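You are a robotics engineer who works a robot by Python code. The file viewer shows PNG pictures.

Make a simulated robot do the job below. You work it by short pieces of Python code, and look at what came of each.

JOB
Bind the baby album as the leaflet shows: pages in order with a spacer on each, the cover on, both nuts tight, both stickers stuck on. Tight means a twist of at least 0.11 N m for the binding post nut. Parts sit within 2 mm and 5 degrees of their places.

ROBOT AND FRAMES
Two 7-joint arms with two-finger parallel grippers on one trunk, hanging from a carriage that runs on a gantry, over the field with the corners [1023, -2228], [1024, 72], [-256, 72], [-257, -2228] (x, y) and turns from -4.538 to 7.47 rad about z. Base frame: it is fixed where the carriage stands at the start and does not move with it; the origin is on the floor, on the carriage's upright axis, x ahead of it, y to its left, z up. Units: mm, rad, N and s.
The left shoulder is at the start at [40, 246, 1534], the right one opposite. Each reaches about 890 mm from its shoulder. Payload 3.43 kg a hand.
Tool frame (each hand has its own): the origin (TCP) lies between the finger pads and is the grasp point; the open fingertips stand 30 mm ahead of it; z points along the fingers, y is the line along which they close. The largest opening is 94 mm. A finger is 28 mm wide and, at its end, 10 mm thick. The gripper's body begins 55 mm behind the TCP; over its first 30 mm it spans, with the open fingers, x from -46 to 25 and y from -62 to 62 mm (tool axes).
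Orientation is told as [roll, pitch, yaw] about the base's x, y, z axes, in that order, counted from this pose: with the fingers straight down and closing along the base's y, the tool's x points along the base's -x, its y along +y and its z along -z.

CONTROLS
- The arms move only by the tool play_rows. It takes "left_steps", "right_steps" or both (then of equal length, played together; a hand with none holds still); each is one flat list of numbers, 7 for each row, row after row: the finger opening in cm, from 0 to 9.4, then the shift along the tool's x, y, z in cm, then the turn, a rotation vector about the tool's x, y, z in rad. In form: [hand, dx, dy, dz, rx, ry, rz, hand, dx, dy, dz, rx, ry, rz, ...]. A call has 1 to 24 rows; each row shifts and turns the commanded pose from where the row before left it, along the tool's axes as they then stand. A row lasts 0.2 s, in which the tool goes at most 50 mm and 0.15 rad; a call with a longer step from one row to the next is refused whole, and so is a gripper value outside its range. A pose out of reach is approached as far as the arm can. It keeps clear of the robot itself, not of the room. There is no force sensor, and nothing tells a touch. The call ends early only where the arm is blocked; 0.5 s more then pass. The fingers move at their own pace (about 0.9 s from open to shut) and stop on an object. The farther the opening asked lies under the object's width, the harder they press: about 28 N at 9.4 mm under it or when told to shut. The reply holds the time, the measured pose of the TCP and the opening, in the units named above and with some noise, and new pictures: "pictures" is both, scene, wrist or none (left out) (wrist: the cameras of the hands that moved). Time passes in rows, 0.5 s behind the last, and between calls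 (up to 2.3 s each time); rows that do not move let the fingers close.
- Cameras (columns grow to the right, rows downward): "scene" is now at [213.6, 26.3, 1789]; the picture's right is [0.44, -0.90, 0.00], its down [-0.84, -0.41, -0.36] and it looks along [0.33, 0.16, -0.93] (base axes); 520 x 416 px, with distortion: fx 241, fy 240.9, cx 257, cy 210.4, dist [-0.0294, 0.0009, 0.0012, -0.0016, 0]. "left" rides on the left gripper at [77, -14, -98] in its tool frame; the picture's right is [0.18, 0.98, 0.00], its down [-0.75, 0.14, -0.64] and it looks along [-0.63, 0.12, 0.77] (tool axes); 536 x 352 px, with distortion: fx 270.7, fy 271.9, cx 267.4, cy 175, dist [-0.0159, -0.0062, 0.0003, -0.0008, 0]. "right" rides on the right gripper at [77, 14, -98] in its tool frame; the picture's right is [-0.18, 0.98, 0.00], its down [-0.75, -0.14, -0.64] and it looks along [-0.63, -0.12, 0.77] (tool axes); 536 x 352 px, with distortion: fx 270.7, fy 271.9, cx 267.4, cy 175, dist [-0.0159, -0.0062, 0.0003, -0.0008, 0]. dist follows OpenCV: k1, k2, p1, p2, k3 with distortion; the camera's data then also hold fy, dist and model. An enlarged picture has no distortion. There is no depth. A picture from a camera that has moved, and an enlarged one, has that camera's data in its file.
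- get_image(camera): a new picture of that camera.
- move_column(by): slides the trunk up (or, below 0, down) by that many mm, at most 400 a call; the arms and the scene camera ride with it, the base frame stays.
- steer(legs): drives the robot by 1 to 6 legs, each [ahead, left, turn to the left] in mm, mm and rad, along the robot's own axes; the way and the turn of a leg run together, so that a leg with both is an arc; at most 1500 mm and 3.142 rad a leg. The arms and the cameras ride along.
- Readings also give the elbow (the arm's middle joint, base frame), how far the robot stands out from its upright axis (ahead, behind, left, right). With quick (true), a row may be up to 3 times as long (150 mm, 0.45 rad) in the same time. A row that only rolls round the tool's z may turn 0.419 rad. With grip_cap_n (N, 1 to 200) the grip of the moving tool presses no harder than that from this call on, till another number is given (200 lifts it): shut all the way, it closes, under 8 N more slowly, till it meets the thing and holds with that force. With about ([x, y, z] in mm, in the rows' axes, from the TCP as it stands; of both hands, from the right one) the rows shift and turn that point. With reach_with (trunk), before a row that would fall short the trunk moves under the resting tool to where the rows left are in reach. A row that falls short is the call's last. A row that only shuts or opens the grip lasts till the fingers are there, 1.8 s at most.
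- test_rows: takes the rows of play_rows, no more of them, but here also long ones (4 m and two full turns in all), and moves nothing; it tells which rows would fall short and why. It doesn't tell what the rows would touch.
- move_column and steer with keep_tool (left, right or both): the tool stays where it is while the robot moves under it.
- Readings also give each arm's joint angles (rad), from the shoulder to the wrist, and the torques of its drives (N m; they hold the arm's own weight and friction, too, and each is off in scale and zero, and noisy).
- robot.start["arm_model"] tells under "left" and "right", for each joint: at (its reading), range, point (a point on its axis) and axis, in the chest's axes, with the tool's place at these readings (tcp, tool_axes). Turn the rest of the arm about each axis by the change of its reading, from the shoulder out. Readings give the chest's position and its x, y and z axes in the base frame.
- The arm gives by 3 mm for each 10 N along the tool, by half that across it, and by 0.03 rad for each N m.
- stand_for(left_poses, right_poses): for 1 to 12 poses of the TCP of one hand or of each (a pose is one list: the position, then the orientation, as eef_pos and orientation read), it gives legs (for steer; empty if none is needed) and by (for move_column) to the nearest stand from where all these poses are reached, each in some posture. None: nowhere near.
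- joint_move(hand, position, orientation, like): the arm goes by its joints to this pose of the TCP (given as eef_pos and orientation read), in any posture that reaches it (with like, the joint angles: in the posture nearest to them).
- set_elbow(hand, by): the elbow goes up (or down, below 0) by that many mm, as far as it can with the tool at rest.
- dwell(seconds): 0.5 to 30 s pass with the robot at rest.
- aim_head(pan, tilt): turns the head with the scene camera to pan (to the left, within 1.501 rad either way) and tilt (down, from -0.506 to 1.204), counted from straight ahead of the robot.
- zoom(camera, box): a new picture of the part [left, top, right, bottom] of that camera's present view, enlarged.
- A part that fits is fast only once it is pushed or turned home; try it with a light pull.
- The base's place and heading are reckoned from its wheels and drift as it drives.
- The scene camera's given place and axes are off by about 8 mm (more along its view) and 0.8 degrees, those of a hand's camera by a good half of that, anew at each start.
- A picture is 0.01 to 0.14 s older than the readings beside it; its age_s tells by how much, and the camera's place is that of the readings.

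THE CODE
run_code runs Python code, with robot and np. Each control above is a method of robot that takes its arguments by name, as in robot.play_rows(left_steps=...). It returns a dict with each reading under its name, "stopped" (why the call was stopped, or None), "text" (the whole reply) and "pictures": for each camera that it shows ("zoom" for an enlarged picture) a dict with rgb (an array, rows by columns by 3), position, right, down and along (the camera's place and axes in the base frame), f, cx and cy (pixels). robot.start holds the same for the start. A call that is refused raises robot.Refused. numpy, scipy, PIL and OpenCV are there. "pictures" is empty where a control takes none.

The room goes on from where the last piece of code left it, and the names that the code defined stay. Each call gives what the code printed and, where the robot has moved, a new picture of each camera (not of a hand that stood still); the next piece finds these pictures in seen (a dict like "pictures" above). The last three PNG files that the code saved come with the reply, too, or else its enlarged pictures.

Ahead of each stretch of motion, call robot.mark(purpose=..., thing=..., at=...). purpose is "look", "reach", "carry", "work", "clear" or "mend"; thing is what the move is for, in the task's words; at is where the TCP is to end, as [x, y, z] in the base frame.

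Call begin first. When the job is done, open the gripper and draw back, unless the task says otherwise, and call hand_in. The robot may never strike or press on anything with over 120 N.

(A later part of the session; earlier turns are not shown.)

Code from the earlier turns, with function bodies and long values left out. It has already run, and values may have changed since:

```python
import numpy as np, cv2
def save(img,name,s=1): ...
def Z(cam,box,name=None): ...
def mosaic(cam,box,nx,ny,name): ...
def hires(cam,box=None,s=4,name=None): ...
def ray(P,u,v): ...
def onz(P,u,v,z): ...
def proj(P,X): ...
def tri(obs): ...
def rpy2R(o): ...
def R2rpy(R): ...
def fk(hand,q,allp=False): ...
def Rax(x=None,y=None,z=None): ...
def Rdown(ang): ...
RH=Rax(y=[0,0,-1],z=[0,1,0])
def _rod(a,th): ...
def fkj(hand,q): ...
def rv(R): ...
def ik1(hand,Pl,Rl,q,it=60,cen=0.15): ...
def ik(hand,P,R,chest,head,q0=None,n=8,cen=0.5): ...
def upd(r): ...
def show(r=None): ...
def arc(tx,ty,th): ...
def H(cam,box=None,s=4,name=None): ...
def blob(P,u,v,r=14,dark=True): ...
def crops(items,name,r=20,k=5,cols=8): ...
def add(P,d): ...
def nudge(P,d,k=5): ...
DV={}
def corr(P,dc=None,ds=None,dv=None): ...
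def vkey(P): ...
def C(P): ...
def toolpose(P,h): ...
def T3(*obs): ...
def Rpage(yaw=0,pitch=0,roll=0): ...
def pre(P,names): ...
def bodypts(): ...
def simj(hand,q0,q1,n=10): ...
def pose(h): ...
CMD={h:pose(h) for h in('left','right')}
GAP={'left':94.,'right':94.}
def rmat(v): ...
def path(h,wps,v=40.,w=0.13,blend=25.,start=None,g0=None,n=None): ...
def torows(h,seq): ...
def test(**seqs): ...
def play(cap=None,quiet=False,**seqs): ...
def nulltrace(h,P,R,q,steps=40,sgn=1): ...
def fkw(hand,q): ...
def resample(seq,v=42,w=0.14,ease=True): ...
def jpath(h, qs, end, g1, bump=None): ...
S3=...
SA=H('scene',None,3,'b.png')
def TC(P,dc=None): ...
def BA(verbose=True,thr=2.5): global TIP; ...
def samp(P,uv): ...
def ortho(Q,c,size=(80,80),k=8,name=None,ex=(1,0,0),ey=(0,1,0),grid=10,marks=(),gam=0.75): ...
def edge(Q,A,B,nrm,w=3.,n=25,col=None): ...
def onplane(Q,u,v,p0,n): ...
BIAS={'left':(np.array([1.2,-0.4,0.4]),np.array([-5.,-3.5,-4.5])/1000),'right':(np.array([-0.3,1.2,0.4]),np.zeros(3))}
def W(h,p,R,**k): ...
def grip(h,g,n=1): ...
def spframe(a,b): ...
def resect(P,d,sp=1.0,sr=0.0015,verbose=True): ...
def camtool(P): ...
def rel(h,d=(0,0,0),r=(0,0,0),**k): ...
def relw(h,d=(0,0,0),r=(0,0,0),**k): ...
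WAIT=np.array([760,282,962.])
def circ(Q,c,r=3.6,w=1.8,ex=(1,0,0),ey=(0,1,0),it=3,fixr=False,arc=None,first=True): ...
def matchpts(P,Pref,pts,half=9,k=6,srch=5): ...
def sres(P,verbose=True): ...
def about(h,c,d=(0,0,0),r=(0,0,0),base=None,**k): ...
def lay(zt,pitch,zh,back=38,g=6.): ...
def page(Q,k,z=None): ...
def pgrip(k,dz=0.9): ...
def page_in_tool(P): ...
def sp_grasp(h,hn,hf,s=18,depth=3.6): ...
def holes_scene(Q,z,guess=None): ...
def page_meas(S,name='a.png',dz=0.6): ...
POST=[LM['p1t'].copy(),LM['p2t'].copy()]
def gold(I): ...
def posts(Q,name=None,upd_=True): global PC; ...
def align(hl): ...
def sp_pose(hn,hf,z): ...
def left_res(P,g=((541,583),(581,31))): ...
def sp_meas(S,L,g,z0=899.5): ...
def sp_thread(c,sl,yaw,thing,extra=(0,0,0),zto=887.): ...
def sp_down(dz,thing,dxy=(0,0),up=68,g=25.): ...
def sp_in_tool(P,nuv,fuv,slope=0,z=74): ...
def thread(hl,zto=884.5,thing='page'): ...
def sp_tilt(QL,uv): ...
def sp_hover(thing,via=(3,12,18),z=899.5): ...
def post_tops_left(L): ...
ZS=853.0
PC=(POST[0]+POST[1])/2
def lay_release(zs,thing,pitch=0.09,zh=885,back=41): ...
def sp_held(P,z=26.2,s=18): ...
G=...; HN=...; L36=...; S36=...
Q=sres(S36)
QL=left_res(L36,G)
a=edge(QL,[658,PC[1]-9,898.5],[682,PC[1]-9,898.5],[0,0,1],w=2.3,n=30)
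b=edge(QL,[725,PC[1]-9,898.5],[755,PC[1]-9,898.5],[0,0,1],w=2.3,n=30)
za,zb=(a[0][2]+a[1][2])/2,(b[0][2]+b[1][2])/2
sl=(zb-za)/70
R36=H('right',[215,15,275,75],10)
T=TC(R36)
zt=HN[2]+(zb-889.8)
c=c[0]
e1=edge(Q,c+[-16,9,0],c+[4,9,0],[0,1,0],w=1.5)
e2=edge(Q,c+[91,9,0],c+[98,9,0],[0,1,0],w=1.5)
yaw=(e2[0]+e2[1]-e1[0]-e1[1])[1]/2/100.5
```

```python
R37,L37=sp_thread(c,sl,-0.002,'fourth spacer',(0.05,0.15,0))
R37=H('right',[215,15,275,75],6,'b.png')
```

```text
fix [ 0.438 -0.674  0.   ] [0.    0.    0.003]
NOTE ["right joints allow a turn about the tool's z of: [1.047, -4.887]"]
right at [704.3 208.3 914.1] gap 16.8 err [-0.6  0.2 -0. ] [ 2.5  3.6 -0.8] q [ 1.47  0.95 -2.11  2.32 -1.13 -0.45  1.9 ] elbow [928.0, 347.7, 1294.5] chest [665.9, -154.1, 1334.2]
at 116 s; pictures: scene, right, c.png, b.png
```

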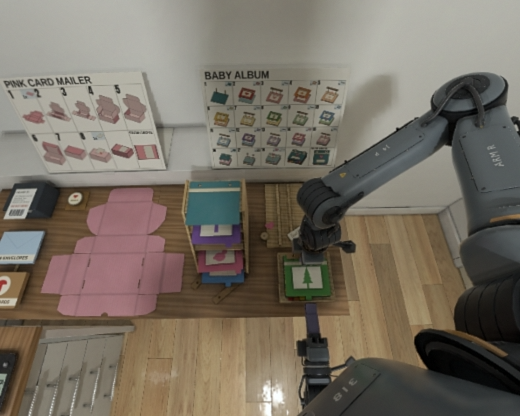

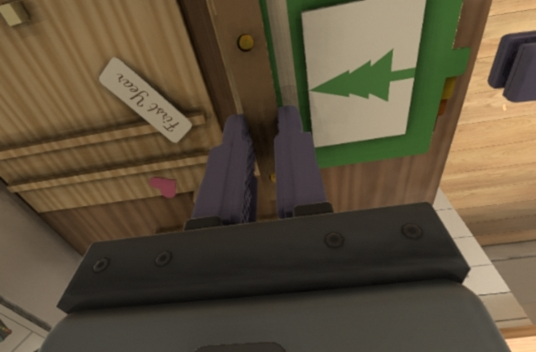

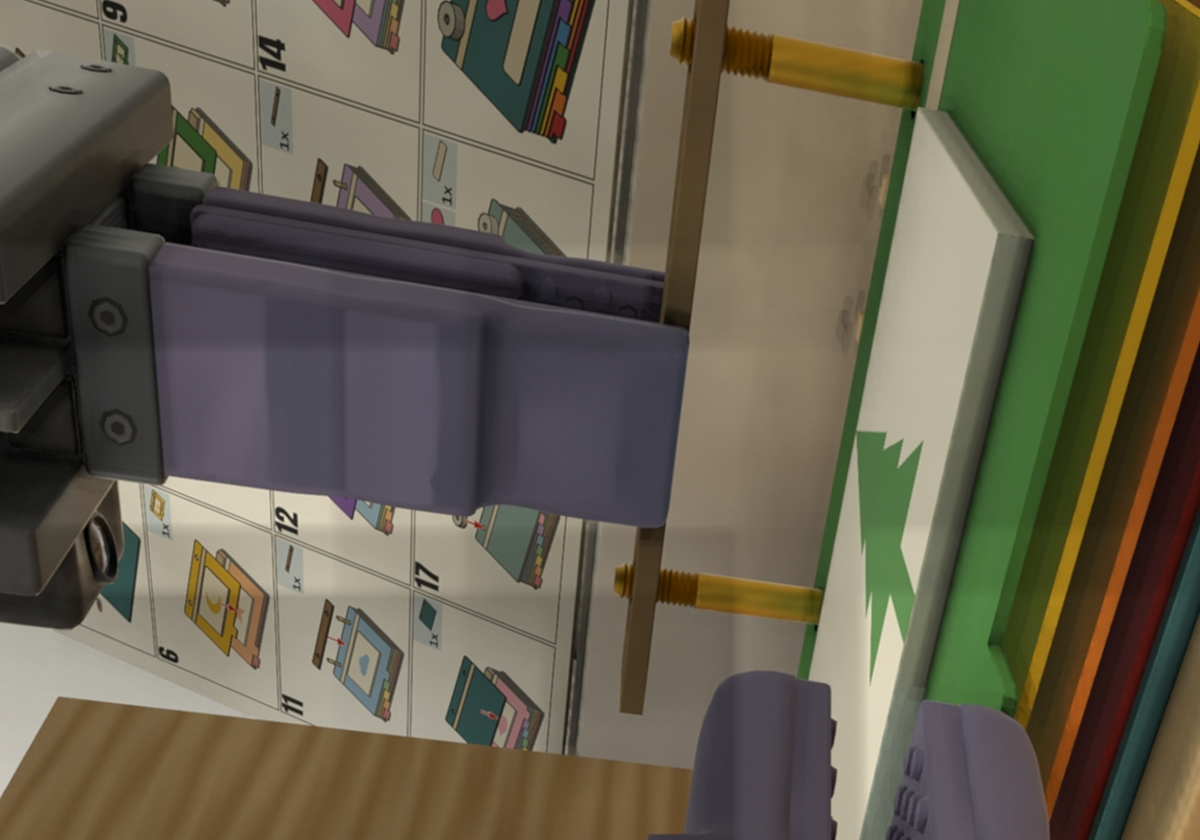

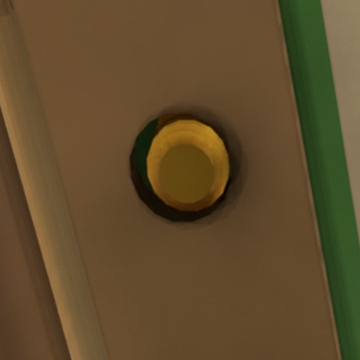

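```python
sp_down(858.7-887.2,'fourth spacer',(0,0.2),up=55); ZS=858.2
L38=H('left',[0,0,330,180],4,'c.png')
def toolview(P,h,plane,name,size=(260,400),c=(20,0,-150),k=3):
    p,R=toolpose(P,h); Q=dict(C(P)); Q.update(position=R.T@(Q['position']-p),right=R.T@Q['right'],down=R.T@Q['down'],along=R.T@Q['along'])
    return ortho(Q,c,size,k,name,ex=plane[0],ey=plane[1],grid=20,gam=0.5)
DV[vkey(SA)]=DV[vkey(S3)]
toolview(SA,'left',((1,0,0),(0,0,1)),'a.png',size=(220,340),c=(20,-10,-120),k=3.5)
S38=H('scene',[255,290,385,416],6)
toolview(S38,'left',((1,0,0),(0,0,1)),'b.png',size=(220,340),c=(20,-10,-120),k=3.5)
```

```text
NOTE ["right joints allow a turn about the tool's z of: [1.222, -4.887]"]
NOTE ["right joints allow a turn about the tool's z of: [1.047, -4.887]"]
right at [704.5 209.2 939.7] gap 35.0 err [-0.4  0.9 -0.9] [ 4.5  7.6 -3. ] q [ 1.53  0.97 -2.09  2.38 -1.19 -0.4   1.96] elbow [935.9, 346.9, 1310.4] chest [665.9, -154.1, 1334.0]
at 119 s; pictures: scene, right, c.png, a.png, b.png
```

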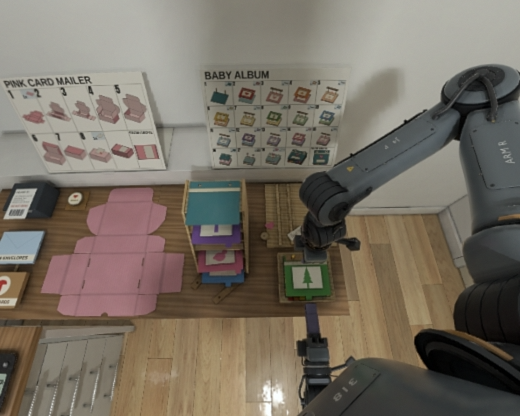

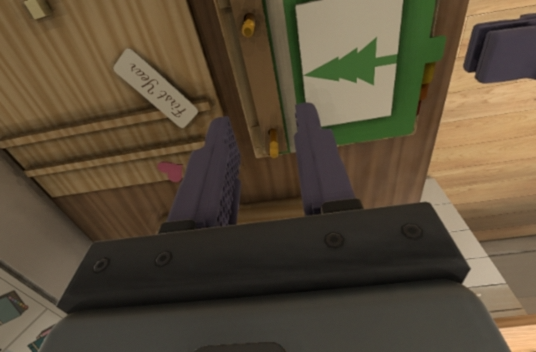

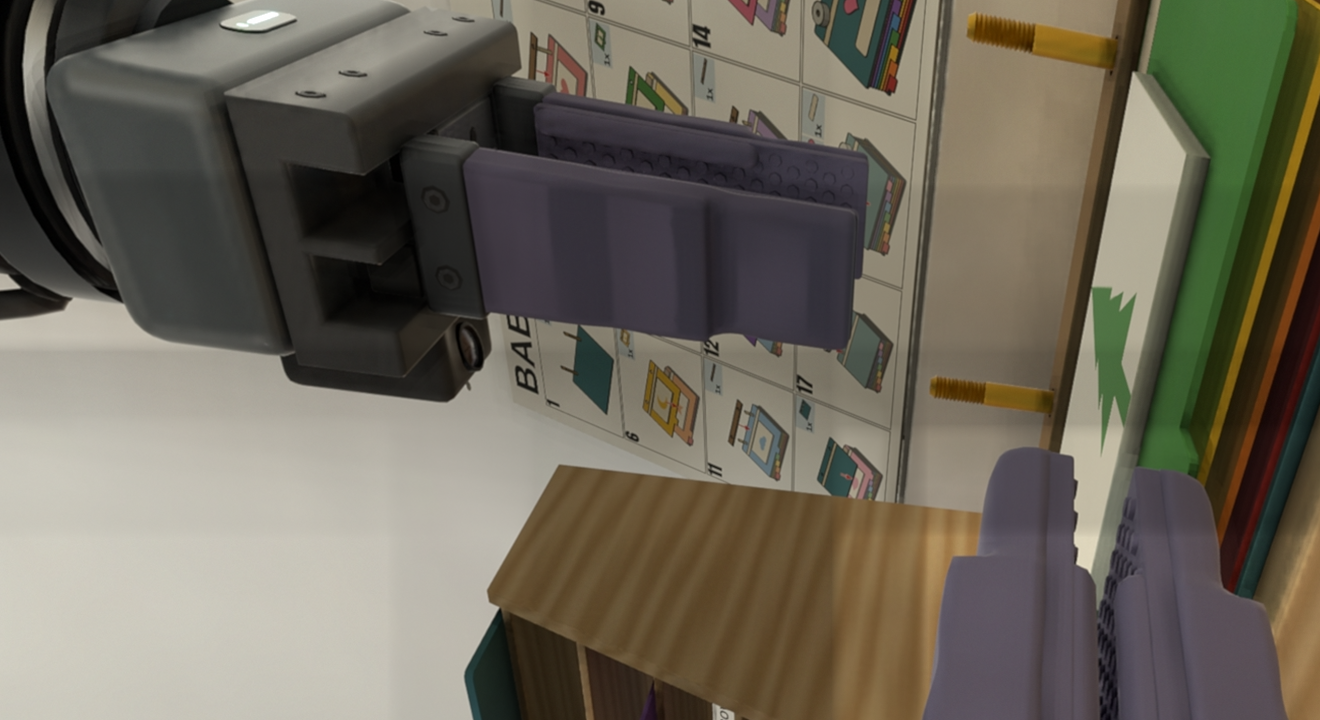

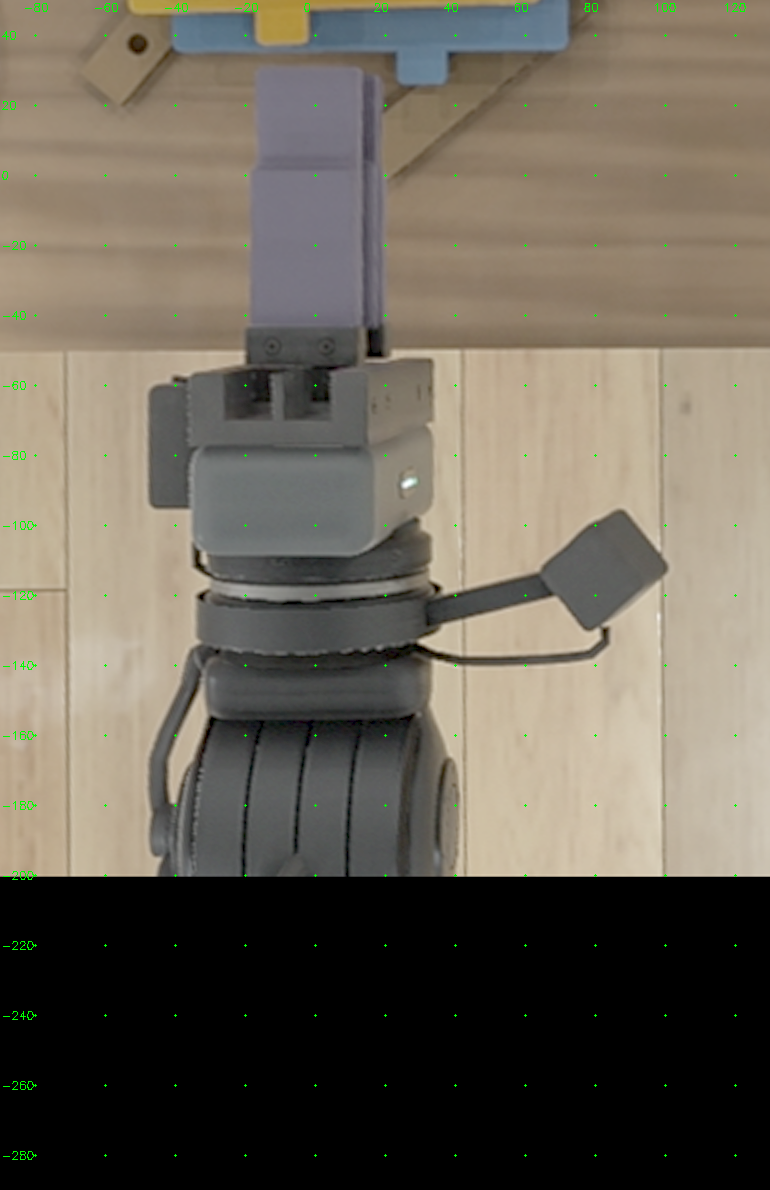

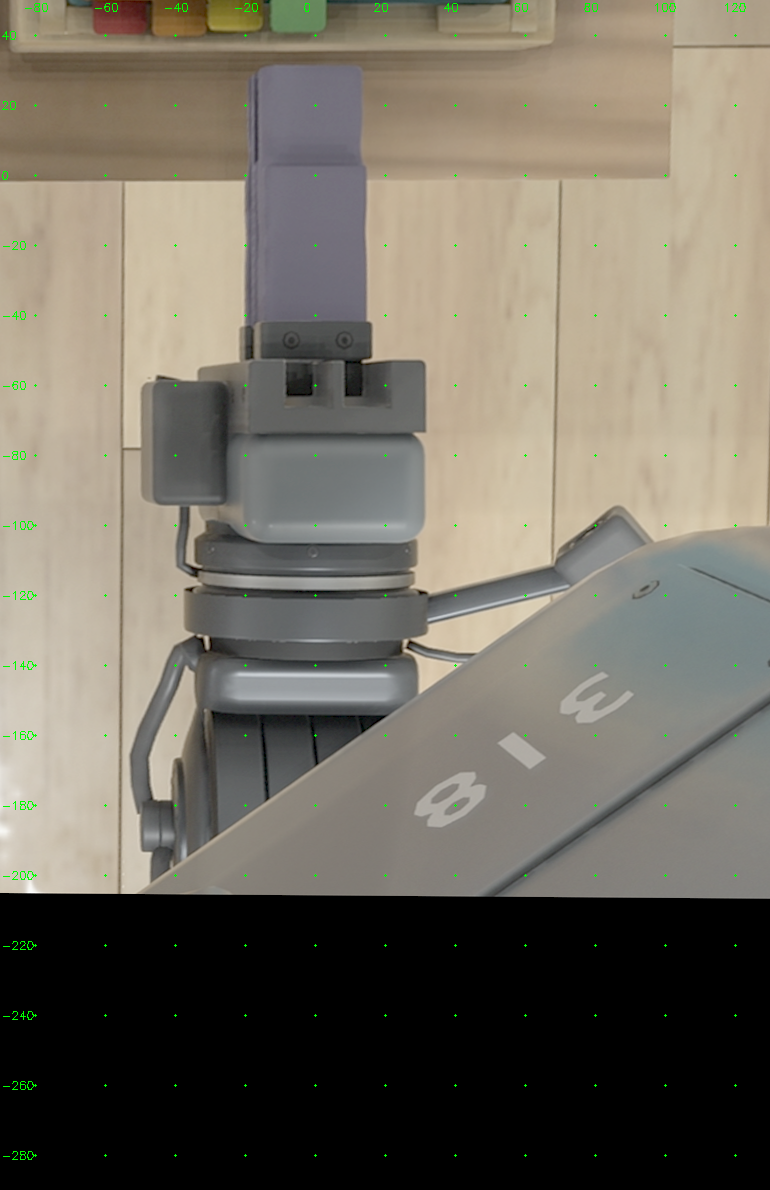

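```python
print(CMD,GAP,BIAS)
show()
```

```text
{'left': (array([712.063,  44.774, 872.281]), array([[ 1.   , -0.002,  0.003],
       [-0.004, -0.089,  0.996],
       [-0.002, -0.996, -0.089]])), 'right': (array([704.864, 208.251, 940.615]), array([[ 1.   ,  0.   ,  0.003],
       [ 0.   , -1.   , -0.002],
       [ 0.003,  0.002, -1.   ]]))} {'left': np.float64(8.0), 'right': np.float64(32.0)} {'left': (array([0.6, 1.2, 0.5]), array([-0.001, -0.002, -0.003])), 'right': (array([0.2, 1.4, 1.2]), array([ 0.003,  0.003, -0.002]))}
t 119.2 stopped None
left [713.3  45.  874.3] [-1.482  0.001  3.138] 6.7 q [-0.4    0.152 -1.393  1.532  0.792  0.351  1.492] elbow [ 498.4 -380.6 1018. ]
right [704.5 209.2 939.7] [-0.002 -0.005  3.139] 35.0 q [ 1.532  0.974 -2.086  2.382 -1.187 -0.403  1.958] elbow [ 935.9  346.9 1310.4]
base [668.2, -160.6, 2.197] chest [665.9, -154.1, 1334.0]
at 119 s; pictures: none, as the robot has not moved
```

```python
S=H('scene',[150,165,360,345],6,'a.png'); Q=sres(S)
S0=H('scene',None,2,'b.png')
```

```text
10 refs resect [0.03 0.37 0.02] [ 0.2 -0.2  0.4] res [0.5 0.1 0.5 0.6 0.3 0.1 0.1 0.3 0.4 0.3]
at 119 s; pictures: a.png, b.png
```

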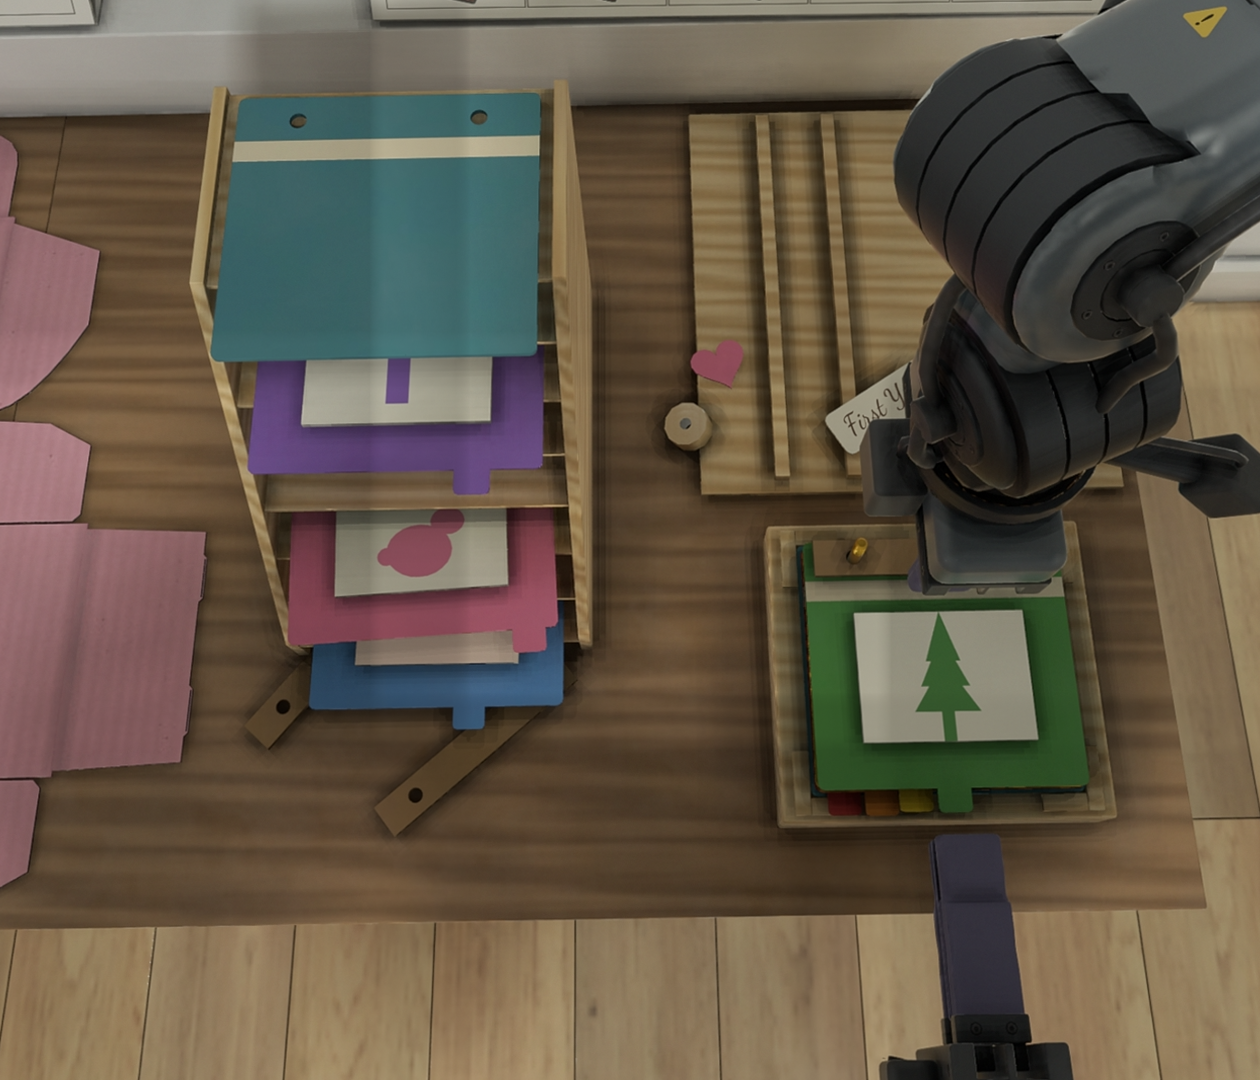

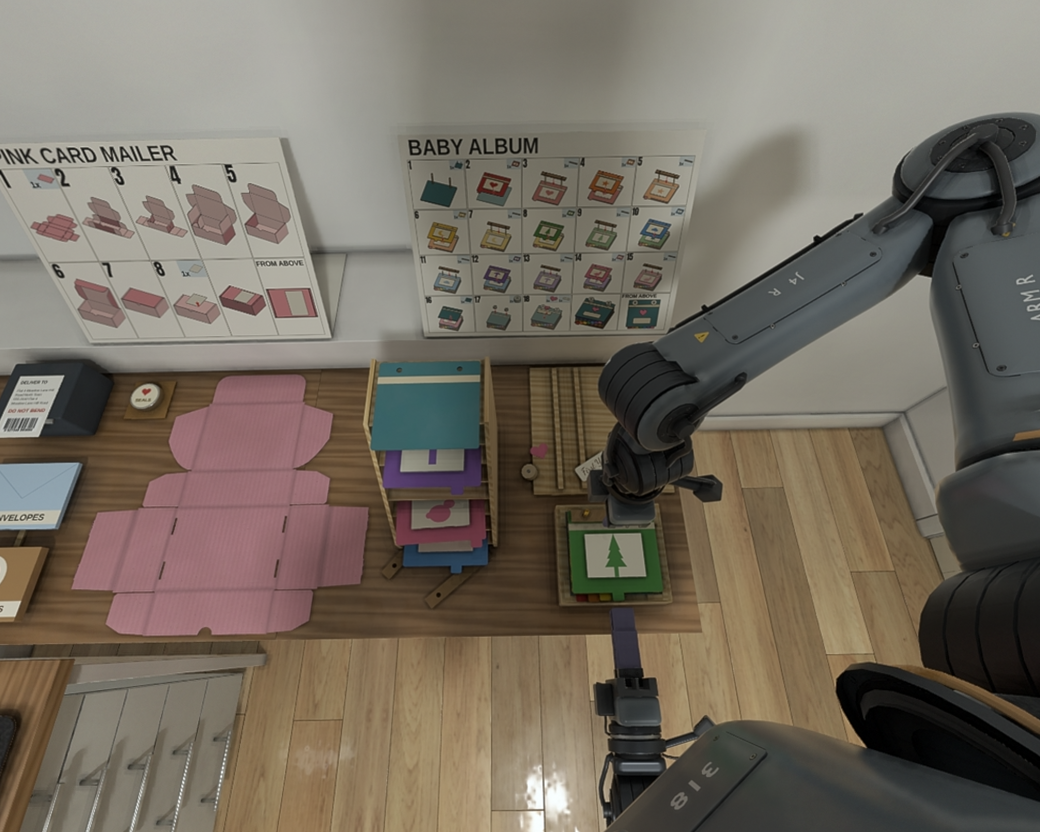

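```python
print(page(Q,'blue'))
Rb=Rpage(0,0.38); pb=np.array([455,134.0,834.9])
sL=path('left',[W('left',[640,40,870],Rpage(0,0.15),b=40,g=12),W('left',[455,70,846],Rb,b=30,g=17),W('left',[455,98,835.5],Rb,b=10,g=17,v=20),W('left',pb,Rb,g=17,v=12)])
sR=path('right',[W('right',WAIT,Rdown(0),g=32)],v=25)
test(left=sL,right=sR)
for p,R,g in sL:
    pts=[p+R@[0,52,-55],p+R@[0,52,-105],p+R@[0,g/2+10,30]]
    print(p.round(1),round(g,1),[x[1:].round(1) for x in pts])
```

```text
blue front centre [459.18 144.55 827.3 ] yaw 0.0008 width 129.92 0.08 0.05 0.03
(array([459.178, 144.552, 827.3  ]), np.float64(0.000755807694188488))
13 rows: every row is in reach
[693.7  43.3 871.6] 9.0 [array([-16.8, 825.6]), array([-66.6, 830.8]), array([ 71.6, 854. ])]
[657.8  40.9 870. ] 10.9 [array([-20.6, 825.9]), array([-70.2, 832.6]), array([ 68.5, 850.6])]
[621.5  42.4 866.9] 12.4 [array([-20.7, 825.1]), array([-70. , 833.7]), array([ 69.1, 845.8])]
[584.7  47.7 862.4] 13.5 [array([-17.2, 823.5]), array([-66.1, 834.2]), array([ 73.4, 839.6])]
[548.6  53.5 857.7] 14.5 [array([-13.1, 821.7]), array([-61.4, 834.7]), array([ 78. , 833.3])]
[512.6  59.4 853.1] 15.4 [array([ -8.8, 820.1]), array([-56.4, 835.2]), array([ 82.6, 827.1])]
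[477.   65.3 848.4] 16.4 [array([ -4.2, 818.4]), array([-51.1, 835.6]), array([ 87.3, 821. ])]
[456.4  76.1 842.9] 16.9 [array([  5.8, 814.8]), array([-40.7, 833.2]), array([ 97.2, 814.7])]
[454.4  91.4 837.2] 17.0 [array([ 21.1, 809.2]), array([-25.4, 827.7]), array([112.4, 808.9])]
[454.4 104.8 834.9] 17.0 [array([ 34.5, 806.9]), array([-12. , 825.4]), array([125.8, 806.6])]
[454.4 116.2 834.7] 17.0 [array([ 45.9, 806.7]), array([ -0.6, 825.2]), array([137.3, 806.4])]
[454.4 127.3 834.5] 17.0 [array([ 56.9, 806.5]), array([ 10.5, 825. ]), array([148.3, 806.2])]
[454.4 132.8 834.4] 17.0 [array([ 62.5, 806.4]), array([ 16. , 824.9]), array([153.8, 806.1])]
at 119 s; pictures: scene
```

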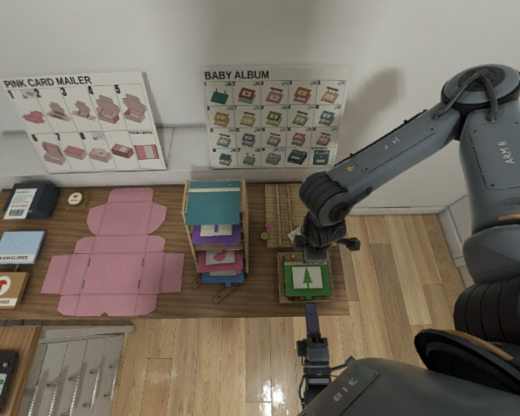

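```python
sL=path('left',[W('left',[640,40,870],Rpage(0,0.15),b=40,g=12),W('left',[455,70,847],Rb,b=30,g=17),W('left',[455,108,836],Rb,g=17,v=20)])
robot.mark(purpose='reach',thing='blue page',at=[455,134,835]); play(left=sL,right=sR)
L=H('left',[150,20,400,220],4,'a.png'); S=H('scene',[180,230,280,340],8,'b.png')
T=TC(L); p,R=pose('left')
Q2=C(L)
im=L['rgb'].copy()
for X in [[440,144.6,827.3],[455,144.6,827.3],[470,144.6,827.3],[394.2,144.6,827.3],[473,133.6,827.3],[490,133.6,827.3]]:
    u,v=proj(Q2,np.array(X)); cv2.circle(im,(int(u),int(v)),3,(255,0,0),1)
save(im,'a.png')
```

```text
NOTE ["left joints allow a turn about the tool's z of: [5.411, -1.745]", "right joints allow a turn about the tool's z of: [1.396, -4.538]"]
left at [454.2 109.5 834.5] gap 16.6 err [-0.2  2.7 -1. ] [-0.8 -2.   0.6] q [-0.11  0.56 -1.11  1.83  0.46 -0.18  1.84] elbow [325.6, -375.5, 1031.7] chest [665.8, -154.0, 1334.7]
right at [760.  281.6 960.8] gap 31.8 err [0.2 1.  0. ] [ 4.5  8.  -4.1] q [ 1.65  1.28 -2.1   2.31 -1.21 -0.28  1.6 ] elbow [1027.6, 307.7, 1330.7] chest [665.8, -154.0, 1334.7]
at 122 s; pictures: scene, right, left, b.png, a.png
```

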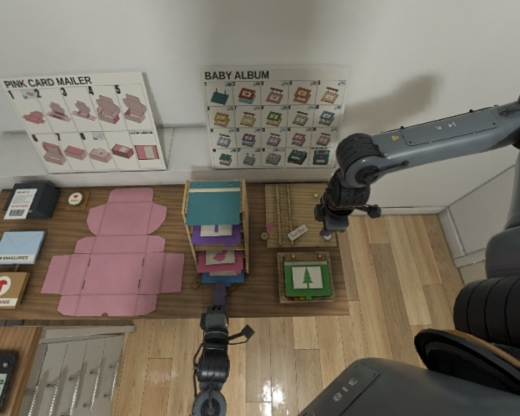

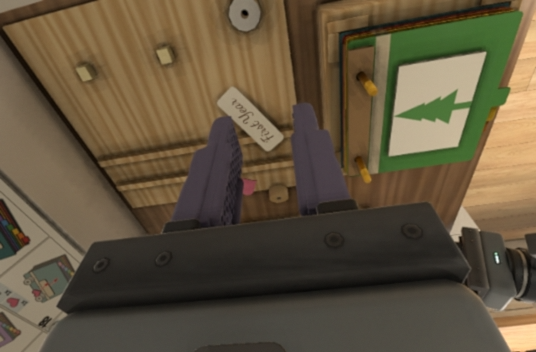

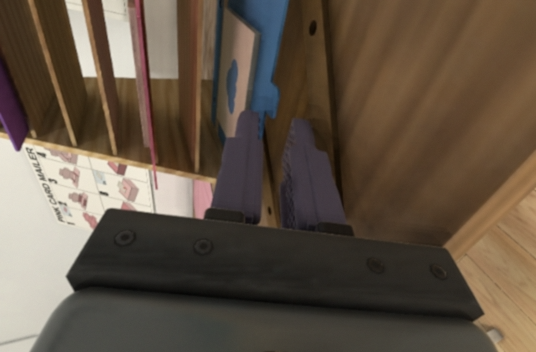

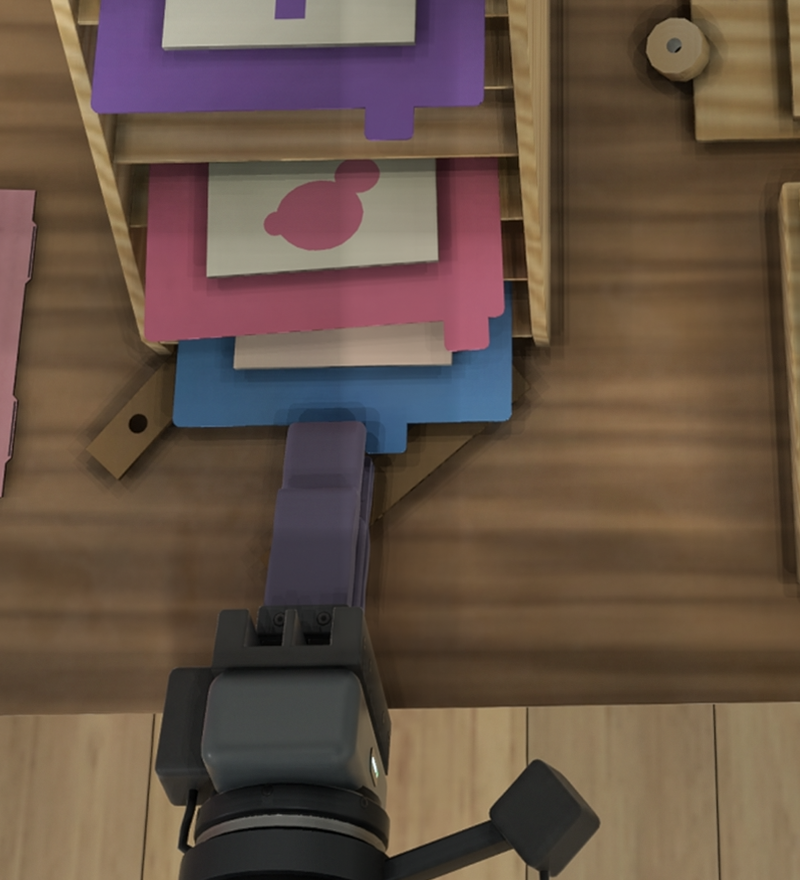

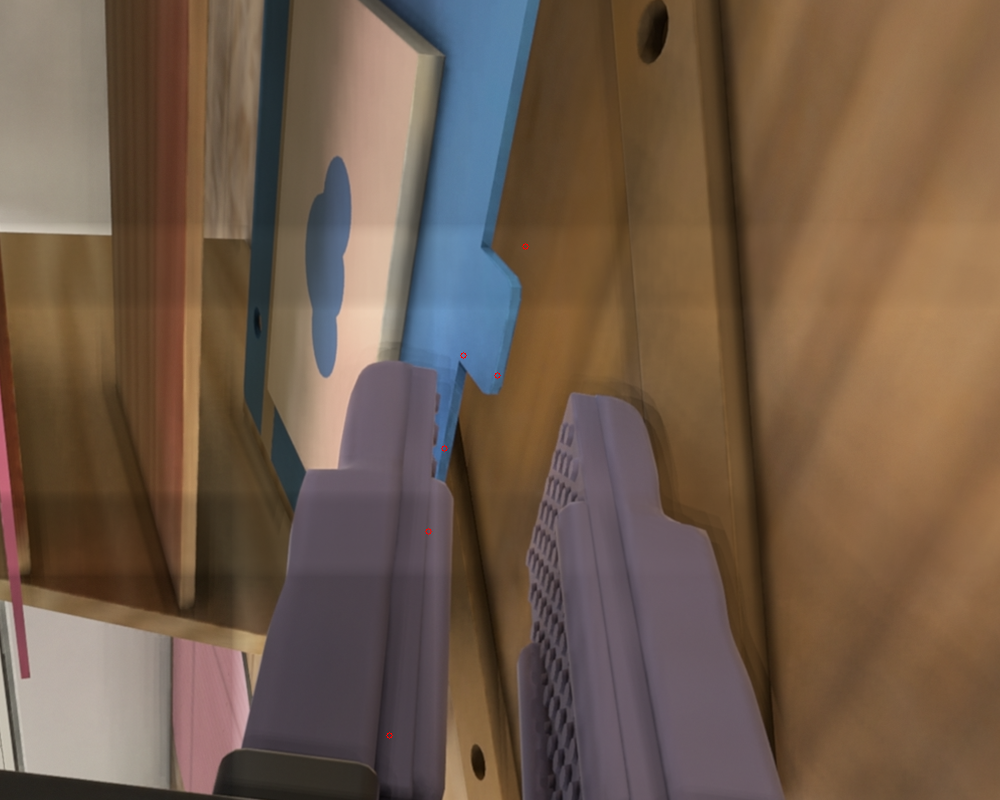

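```python
BIAS['left']=(np.array([0.,2.6,-0.6]),np.array([-0.001,-0.002,0.]))
Rl=Rpage(0,0.17)
s=path('left',[W('left',[455,132.6,834.8],Rb,g=17,v=12)])
s+=path('left',[W('left',[455,132.4,851.6],Rl,g=17,w=0.06)],start=s[-1][:2],g0=17)
s+=[(s[-1][0],s[-1][1],0.)]
r=test(left=s)
if 'short' not in r['text']:
    robot.mark(purpose='reach',thing='blue page',at=[455,132.4,851.6]); play(left=s)
    L=H('left',[150,20,400,220],4,'a.png'); S=H('scene',[180,230,280,340],8,'b.png')
```

```text
9 rows: every row is in reach
NOTE ["left joints allow a turn about the tool's z of: [5.236, -1.745]"]
left at [454.9 131.4 852.4] gap 0.4 err [-0.1  1.6  0.2] [-2.8 -4.  -0.6] q [-0.1   0.5  -1.1   1.73  0.49  0.06  1.85] elbow [338.1, -362.0, 1024.9] chest [665.9, -154.1, 1334.7]
at 124 s; pictures: scene, left, a.png, b.png
```

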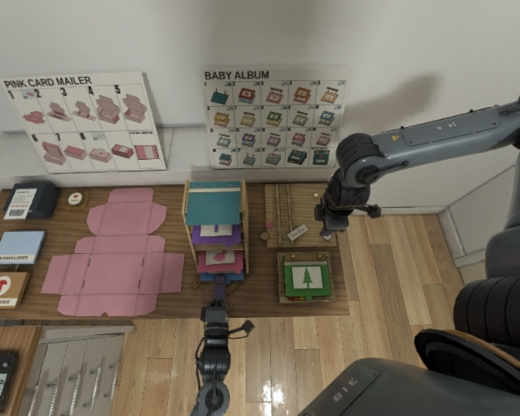

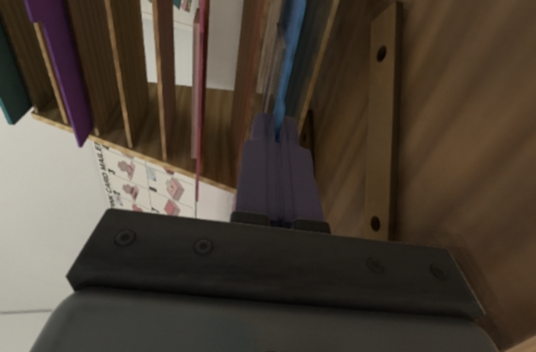

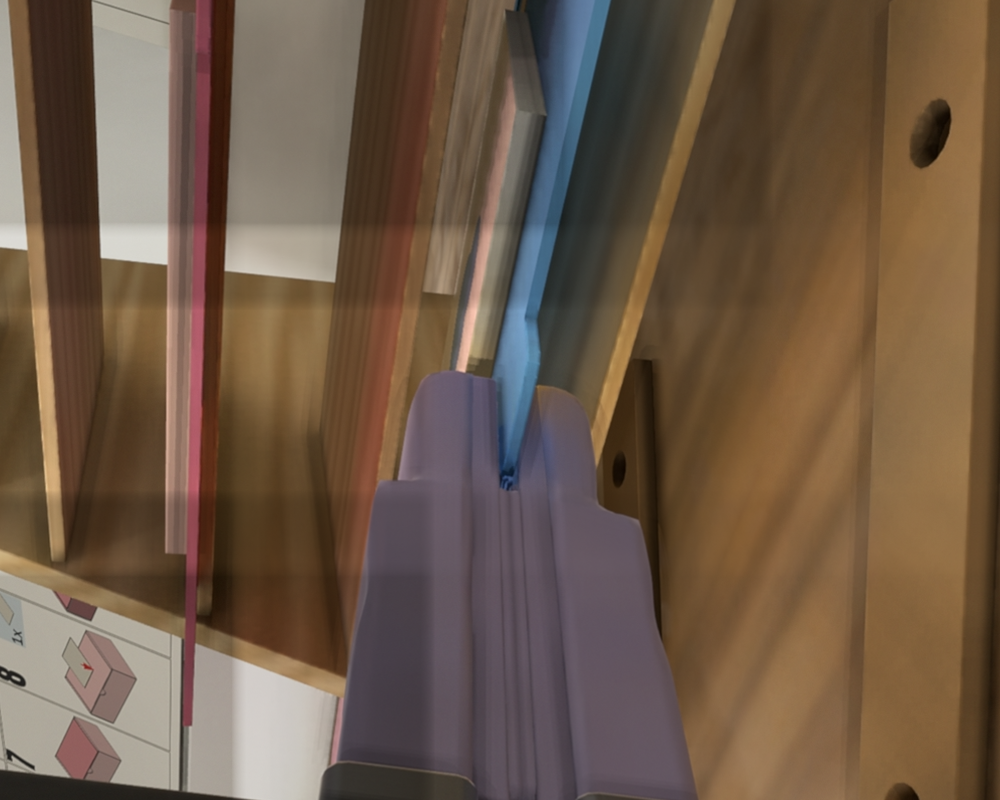

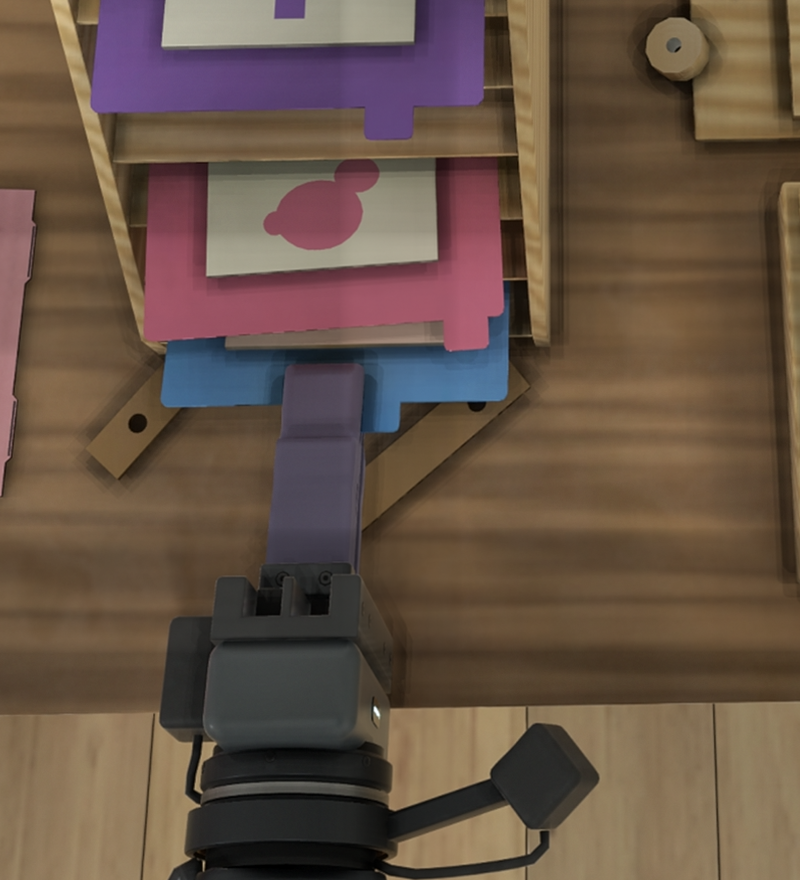

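```python
BIAS['left']=(np.array([0.3,1.4,0.4]),np.array([-0.001,-0.002,-0.002]))
hov=np.array([PC[0]-4.2,PC[1]-124.3,897.5])
s=path('left',[rel('left',[0,0,-126],v=30,b=12),W('left',[540,10,882],RH,b=30,w=0.08),W('left',[670,30,899],RH,b=30),W('left',hov,RH,v=22)])
for p,R,g in s: print(p.round(1),(p+R@[69,0,134]).round(1))
r=test(left=s)
if 'short' not in r['text']:
    robot.mark(purpose='carry',thing='blue page',at=list(hov)); play(left=s)
    S=H('scene',[240,180,355,320],8,'b.png'); hl=page_meas(S); print(align(hl))
```

```text
[455.  115.3 854.7] [524.  247.4 832. ]
[455.   86.3 859.6] [524.  218.4 836.9]
[455.   57.3 864.6] [524.  189.4 841.9]
[455.   28.3 869.5] [524.  160.4 846.8]
[464.2   6.1 874.2] [533.1 138.6 854. ]
[502.5   7.3 878. ] [571.3 141.  868. ]
[541.4   9.6 882. ] [610.1 143.8 880.3]
[579.9  14.8 886.9] [648.6 148.9 886.9]
[618.3  20.7 891.9] [687.1 154.8 891.9]
[651.5  26.7 896.1] [720.2 160.8 896.1]
[673.9  38.9 897.9] [742.7 173.  897.9]
[690.4  57.9 897.8] [759.1 192.1 897.8]
[702.8  75.6 897.3] [771.5 209.7 897.3]
[709.   84.4 897.1] [777.7 218.5 897.1]
14 rows: every row is in reach
NOTE ["left joints allow a turn about the tool's z of: [4.887, -1.92]"]
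left at [709.4  87.1 897.6] gap 0.4 err [0.4 2.7 0.5] [-0.8 -4.  -4.6] q [-0.36  0.1  -1.35  1.52  0.73  0.38  1.47] elbow [505.6, -363.7, 1015.8] chest [665.9, -154.1, 1334.6]
10 refs resect [-0.02  0.62 -0.19] [ 0.3 -0.1  0.2] res [0.4 0.4 0.5 0.9 0.5 0.3 0.3 0.4 0.2 0.2]
[(array([672.621, 215.251, 898.2  ]), 3.7, 0.04), (array([752.607, 215.439, 898.2  ]), 3.73, 0.04)] pitch 79.99 z by pitch 898.1
(array([712.614, 215.345, 898.2  ]), array([ 0.889, -5.281,  0.   ]), np.float64(-0.001492299492194427))
at 127 s; pictures: scene, left, b.png, a.png
```

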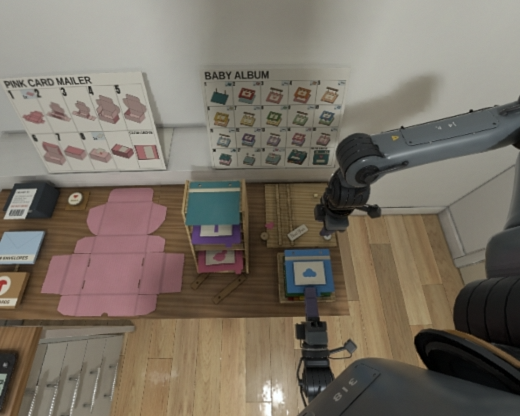

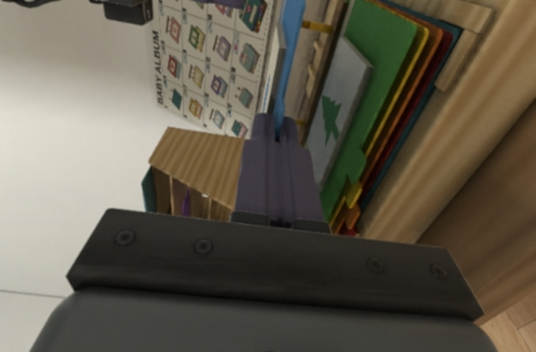

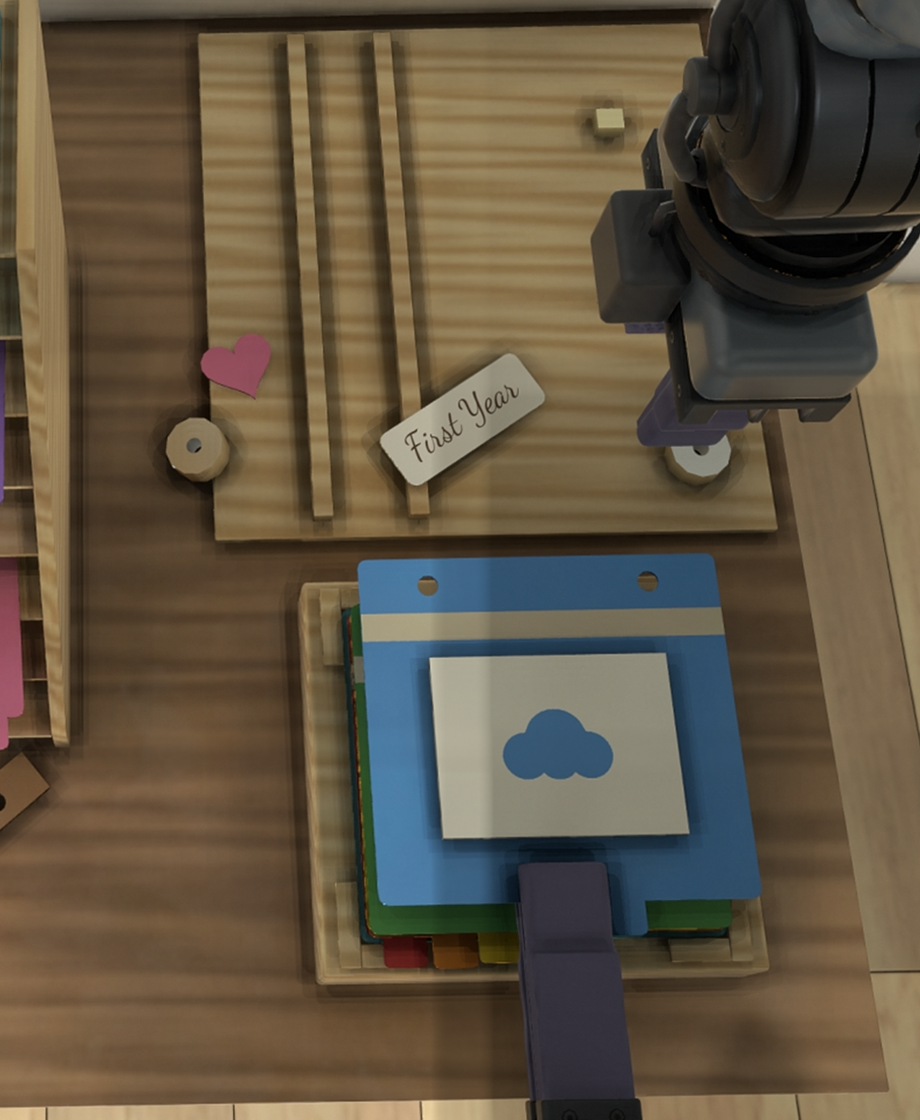

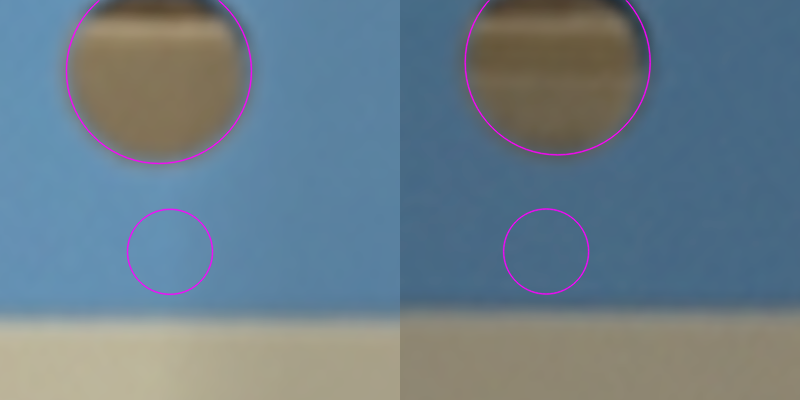

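```python
o=posts(Q,'a.png',upd_=False)
Rr=H('right',[300,30,500,220],4,'b.png')
```

```text
posts [673.67 210.27 889.8 ] [753.74 210.58 889.8 ] 80.07
at 127 s; pictures: a.png, b.png
```

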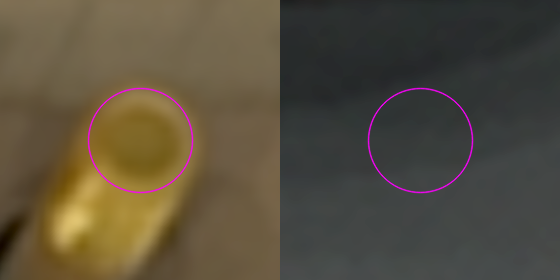

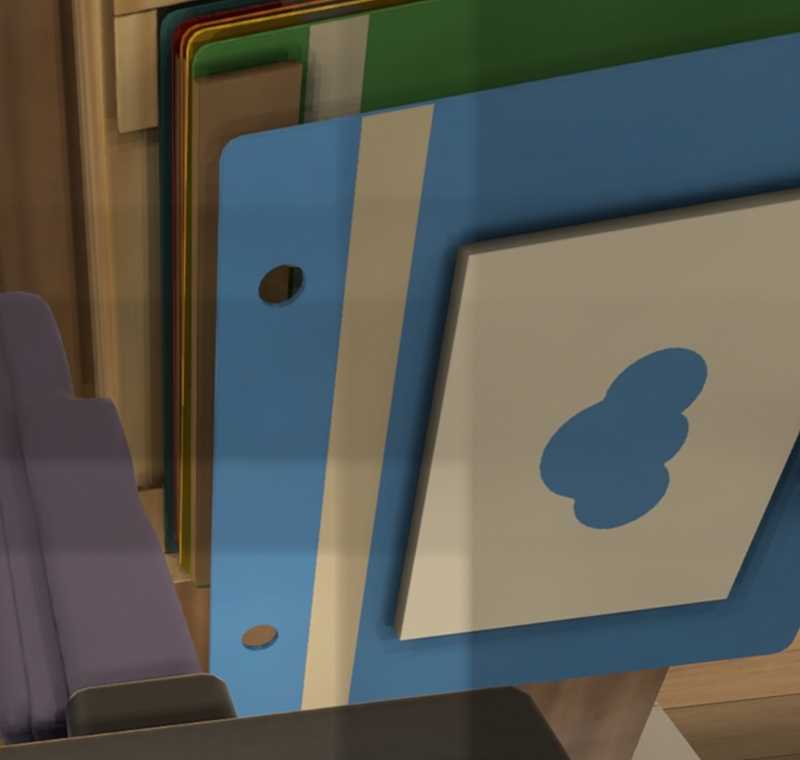

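```python
POST[0]=POST[0]+[0.1,0.15,0]; POST[1]=POST[1]+[0.1,0.15,0]; PC=(POST[0]+POST[1])/2
Rr=thread(hl,thing='blue page'); S=H('scene',[240,180,355,320],8,'a.png')
```

```text
fix [ 0.989 -5.131  0.   ] -0.001492299492194427
NOTE ["left joints allow a turn about the tool's z of: [4.887, -1.92]"]
left at [711.6  80.3 885.7] gap 0.4 err [1.8 1.1 2.3] [ 1.2 -6.  -4.1] q [-0.37  0.09 -1.34  1.48  0.73  0.42  1.49] elbow [506.7, -360.7, 1017.5] chest [665.9, -154.1, 1334.6]
at 129 s; pictures: scene, left, b.png, a.png
```

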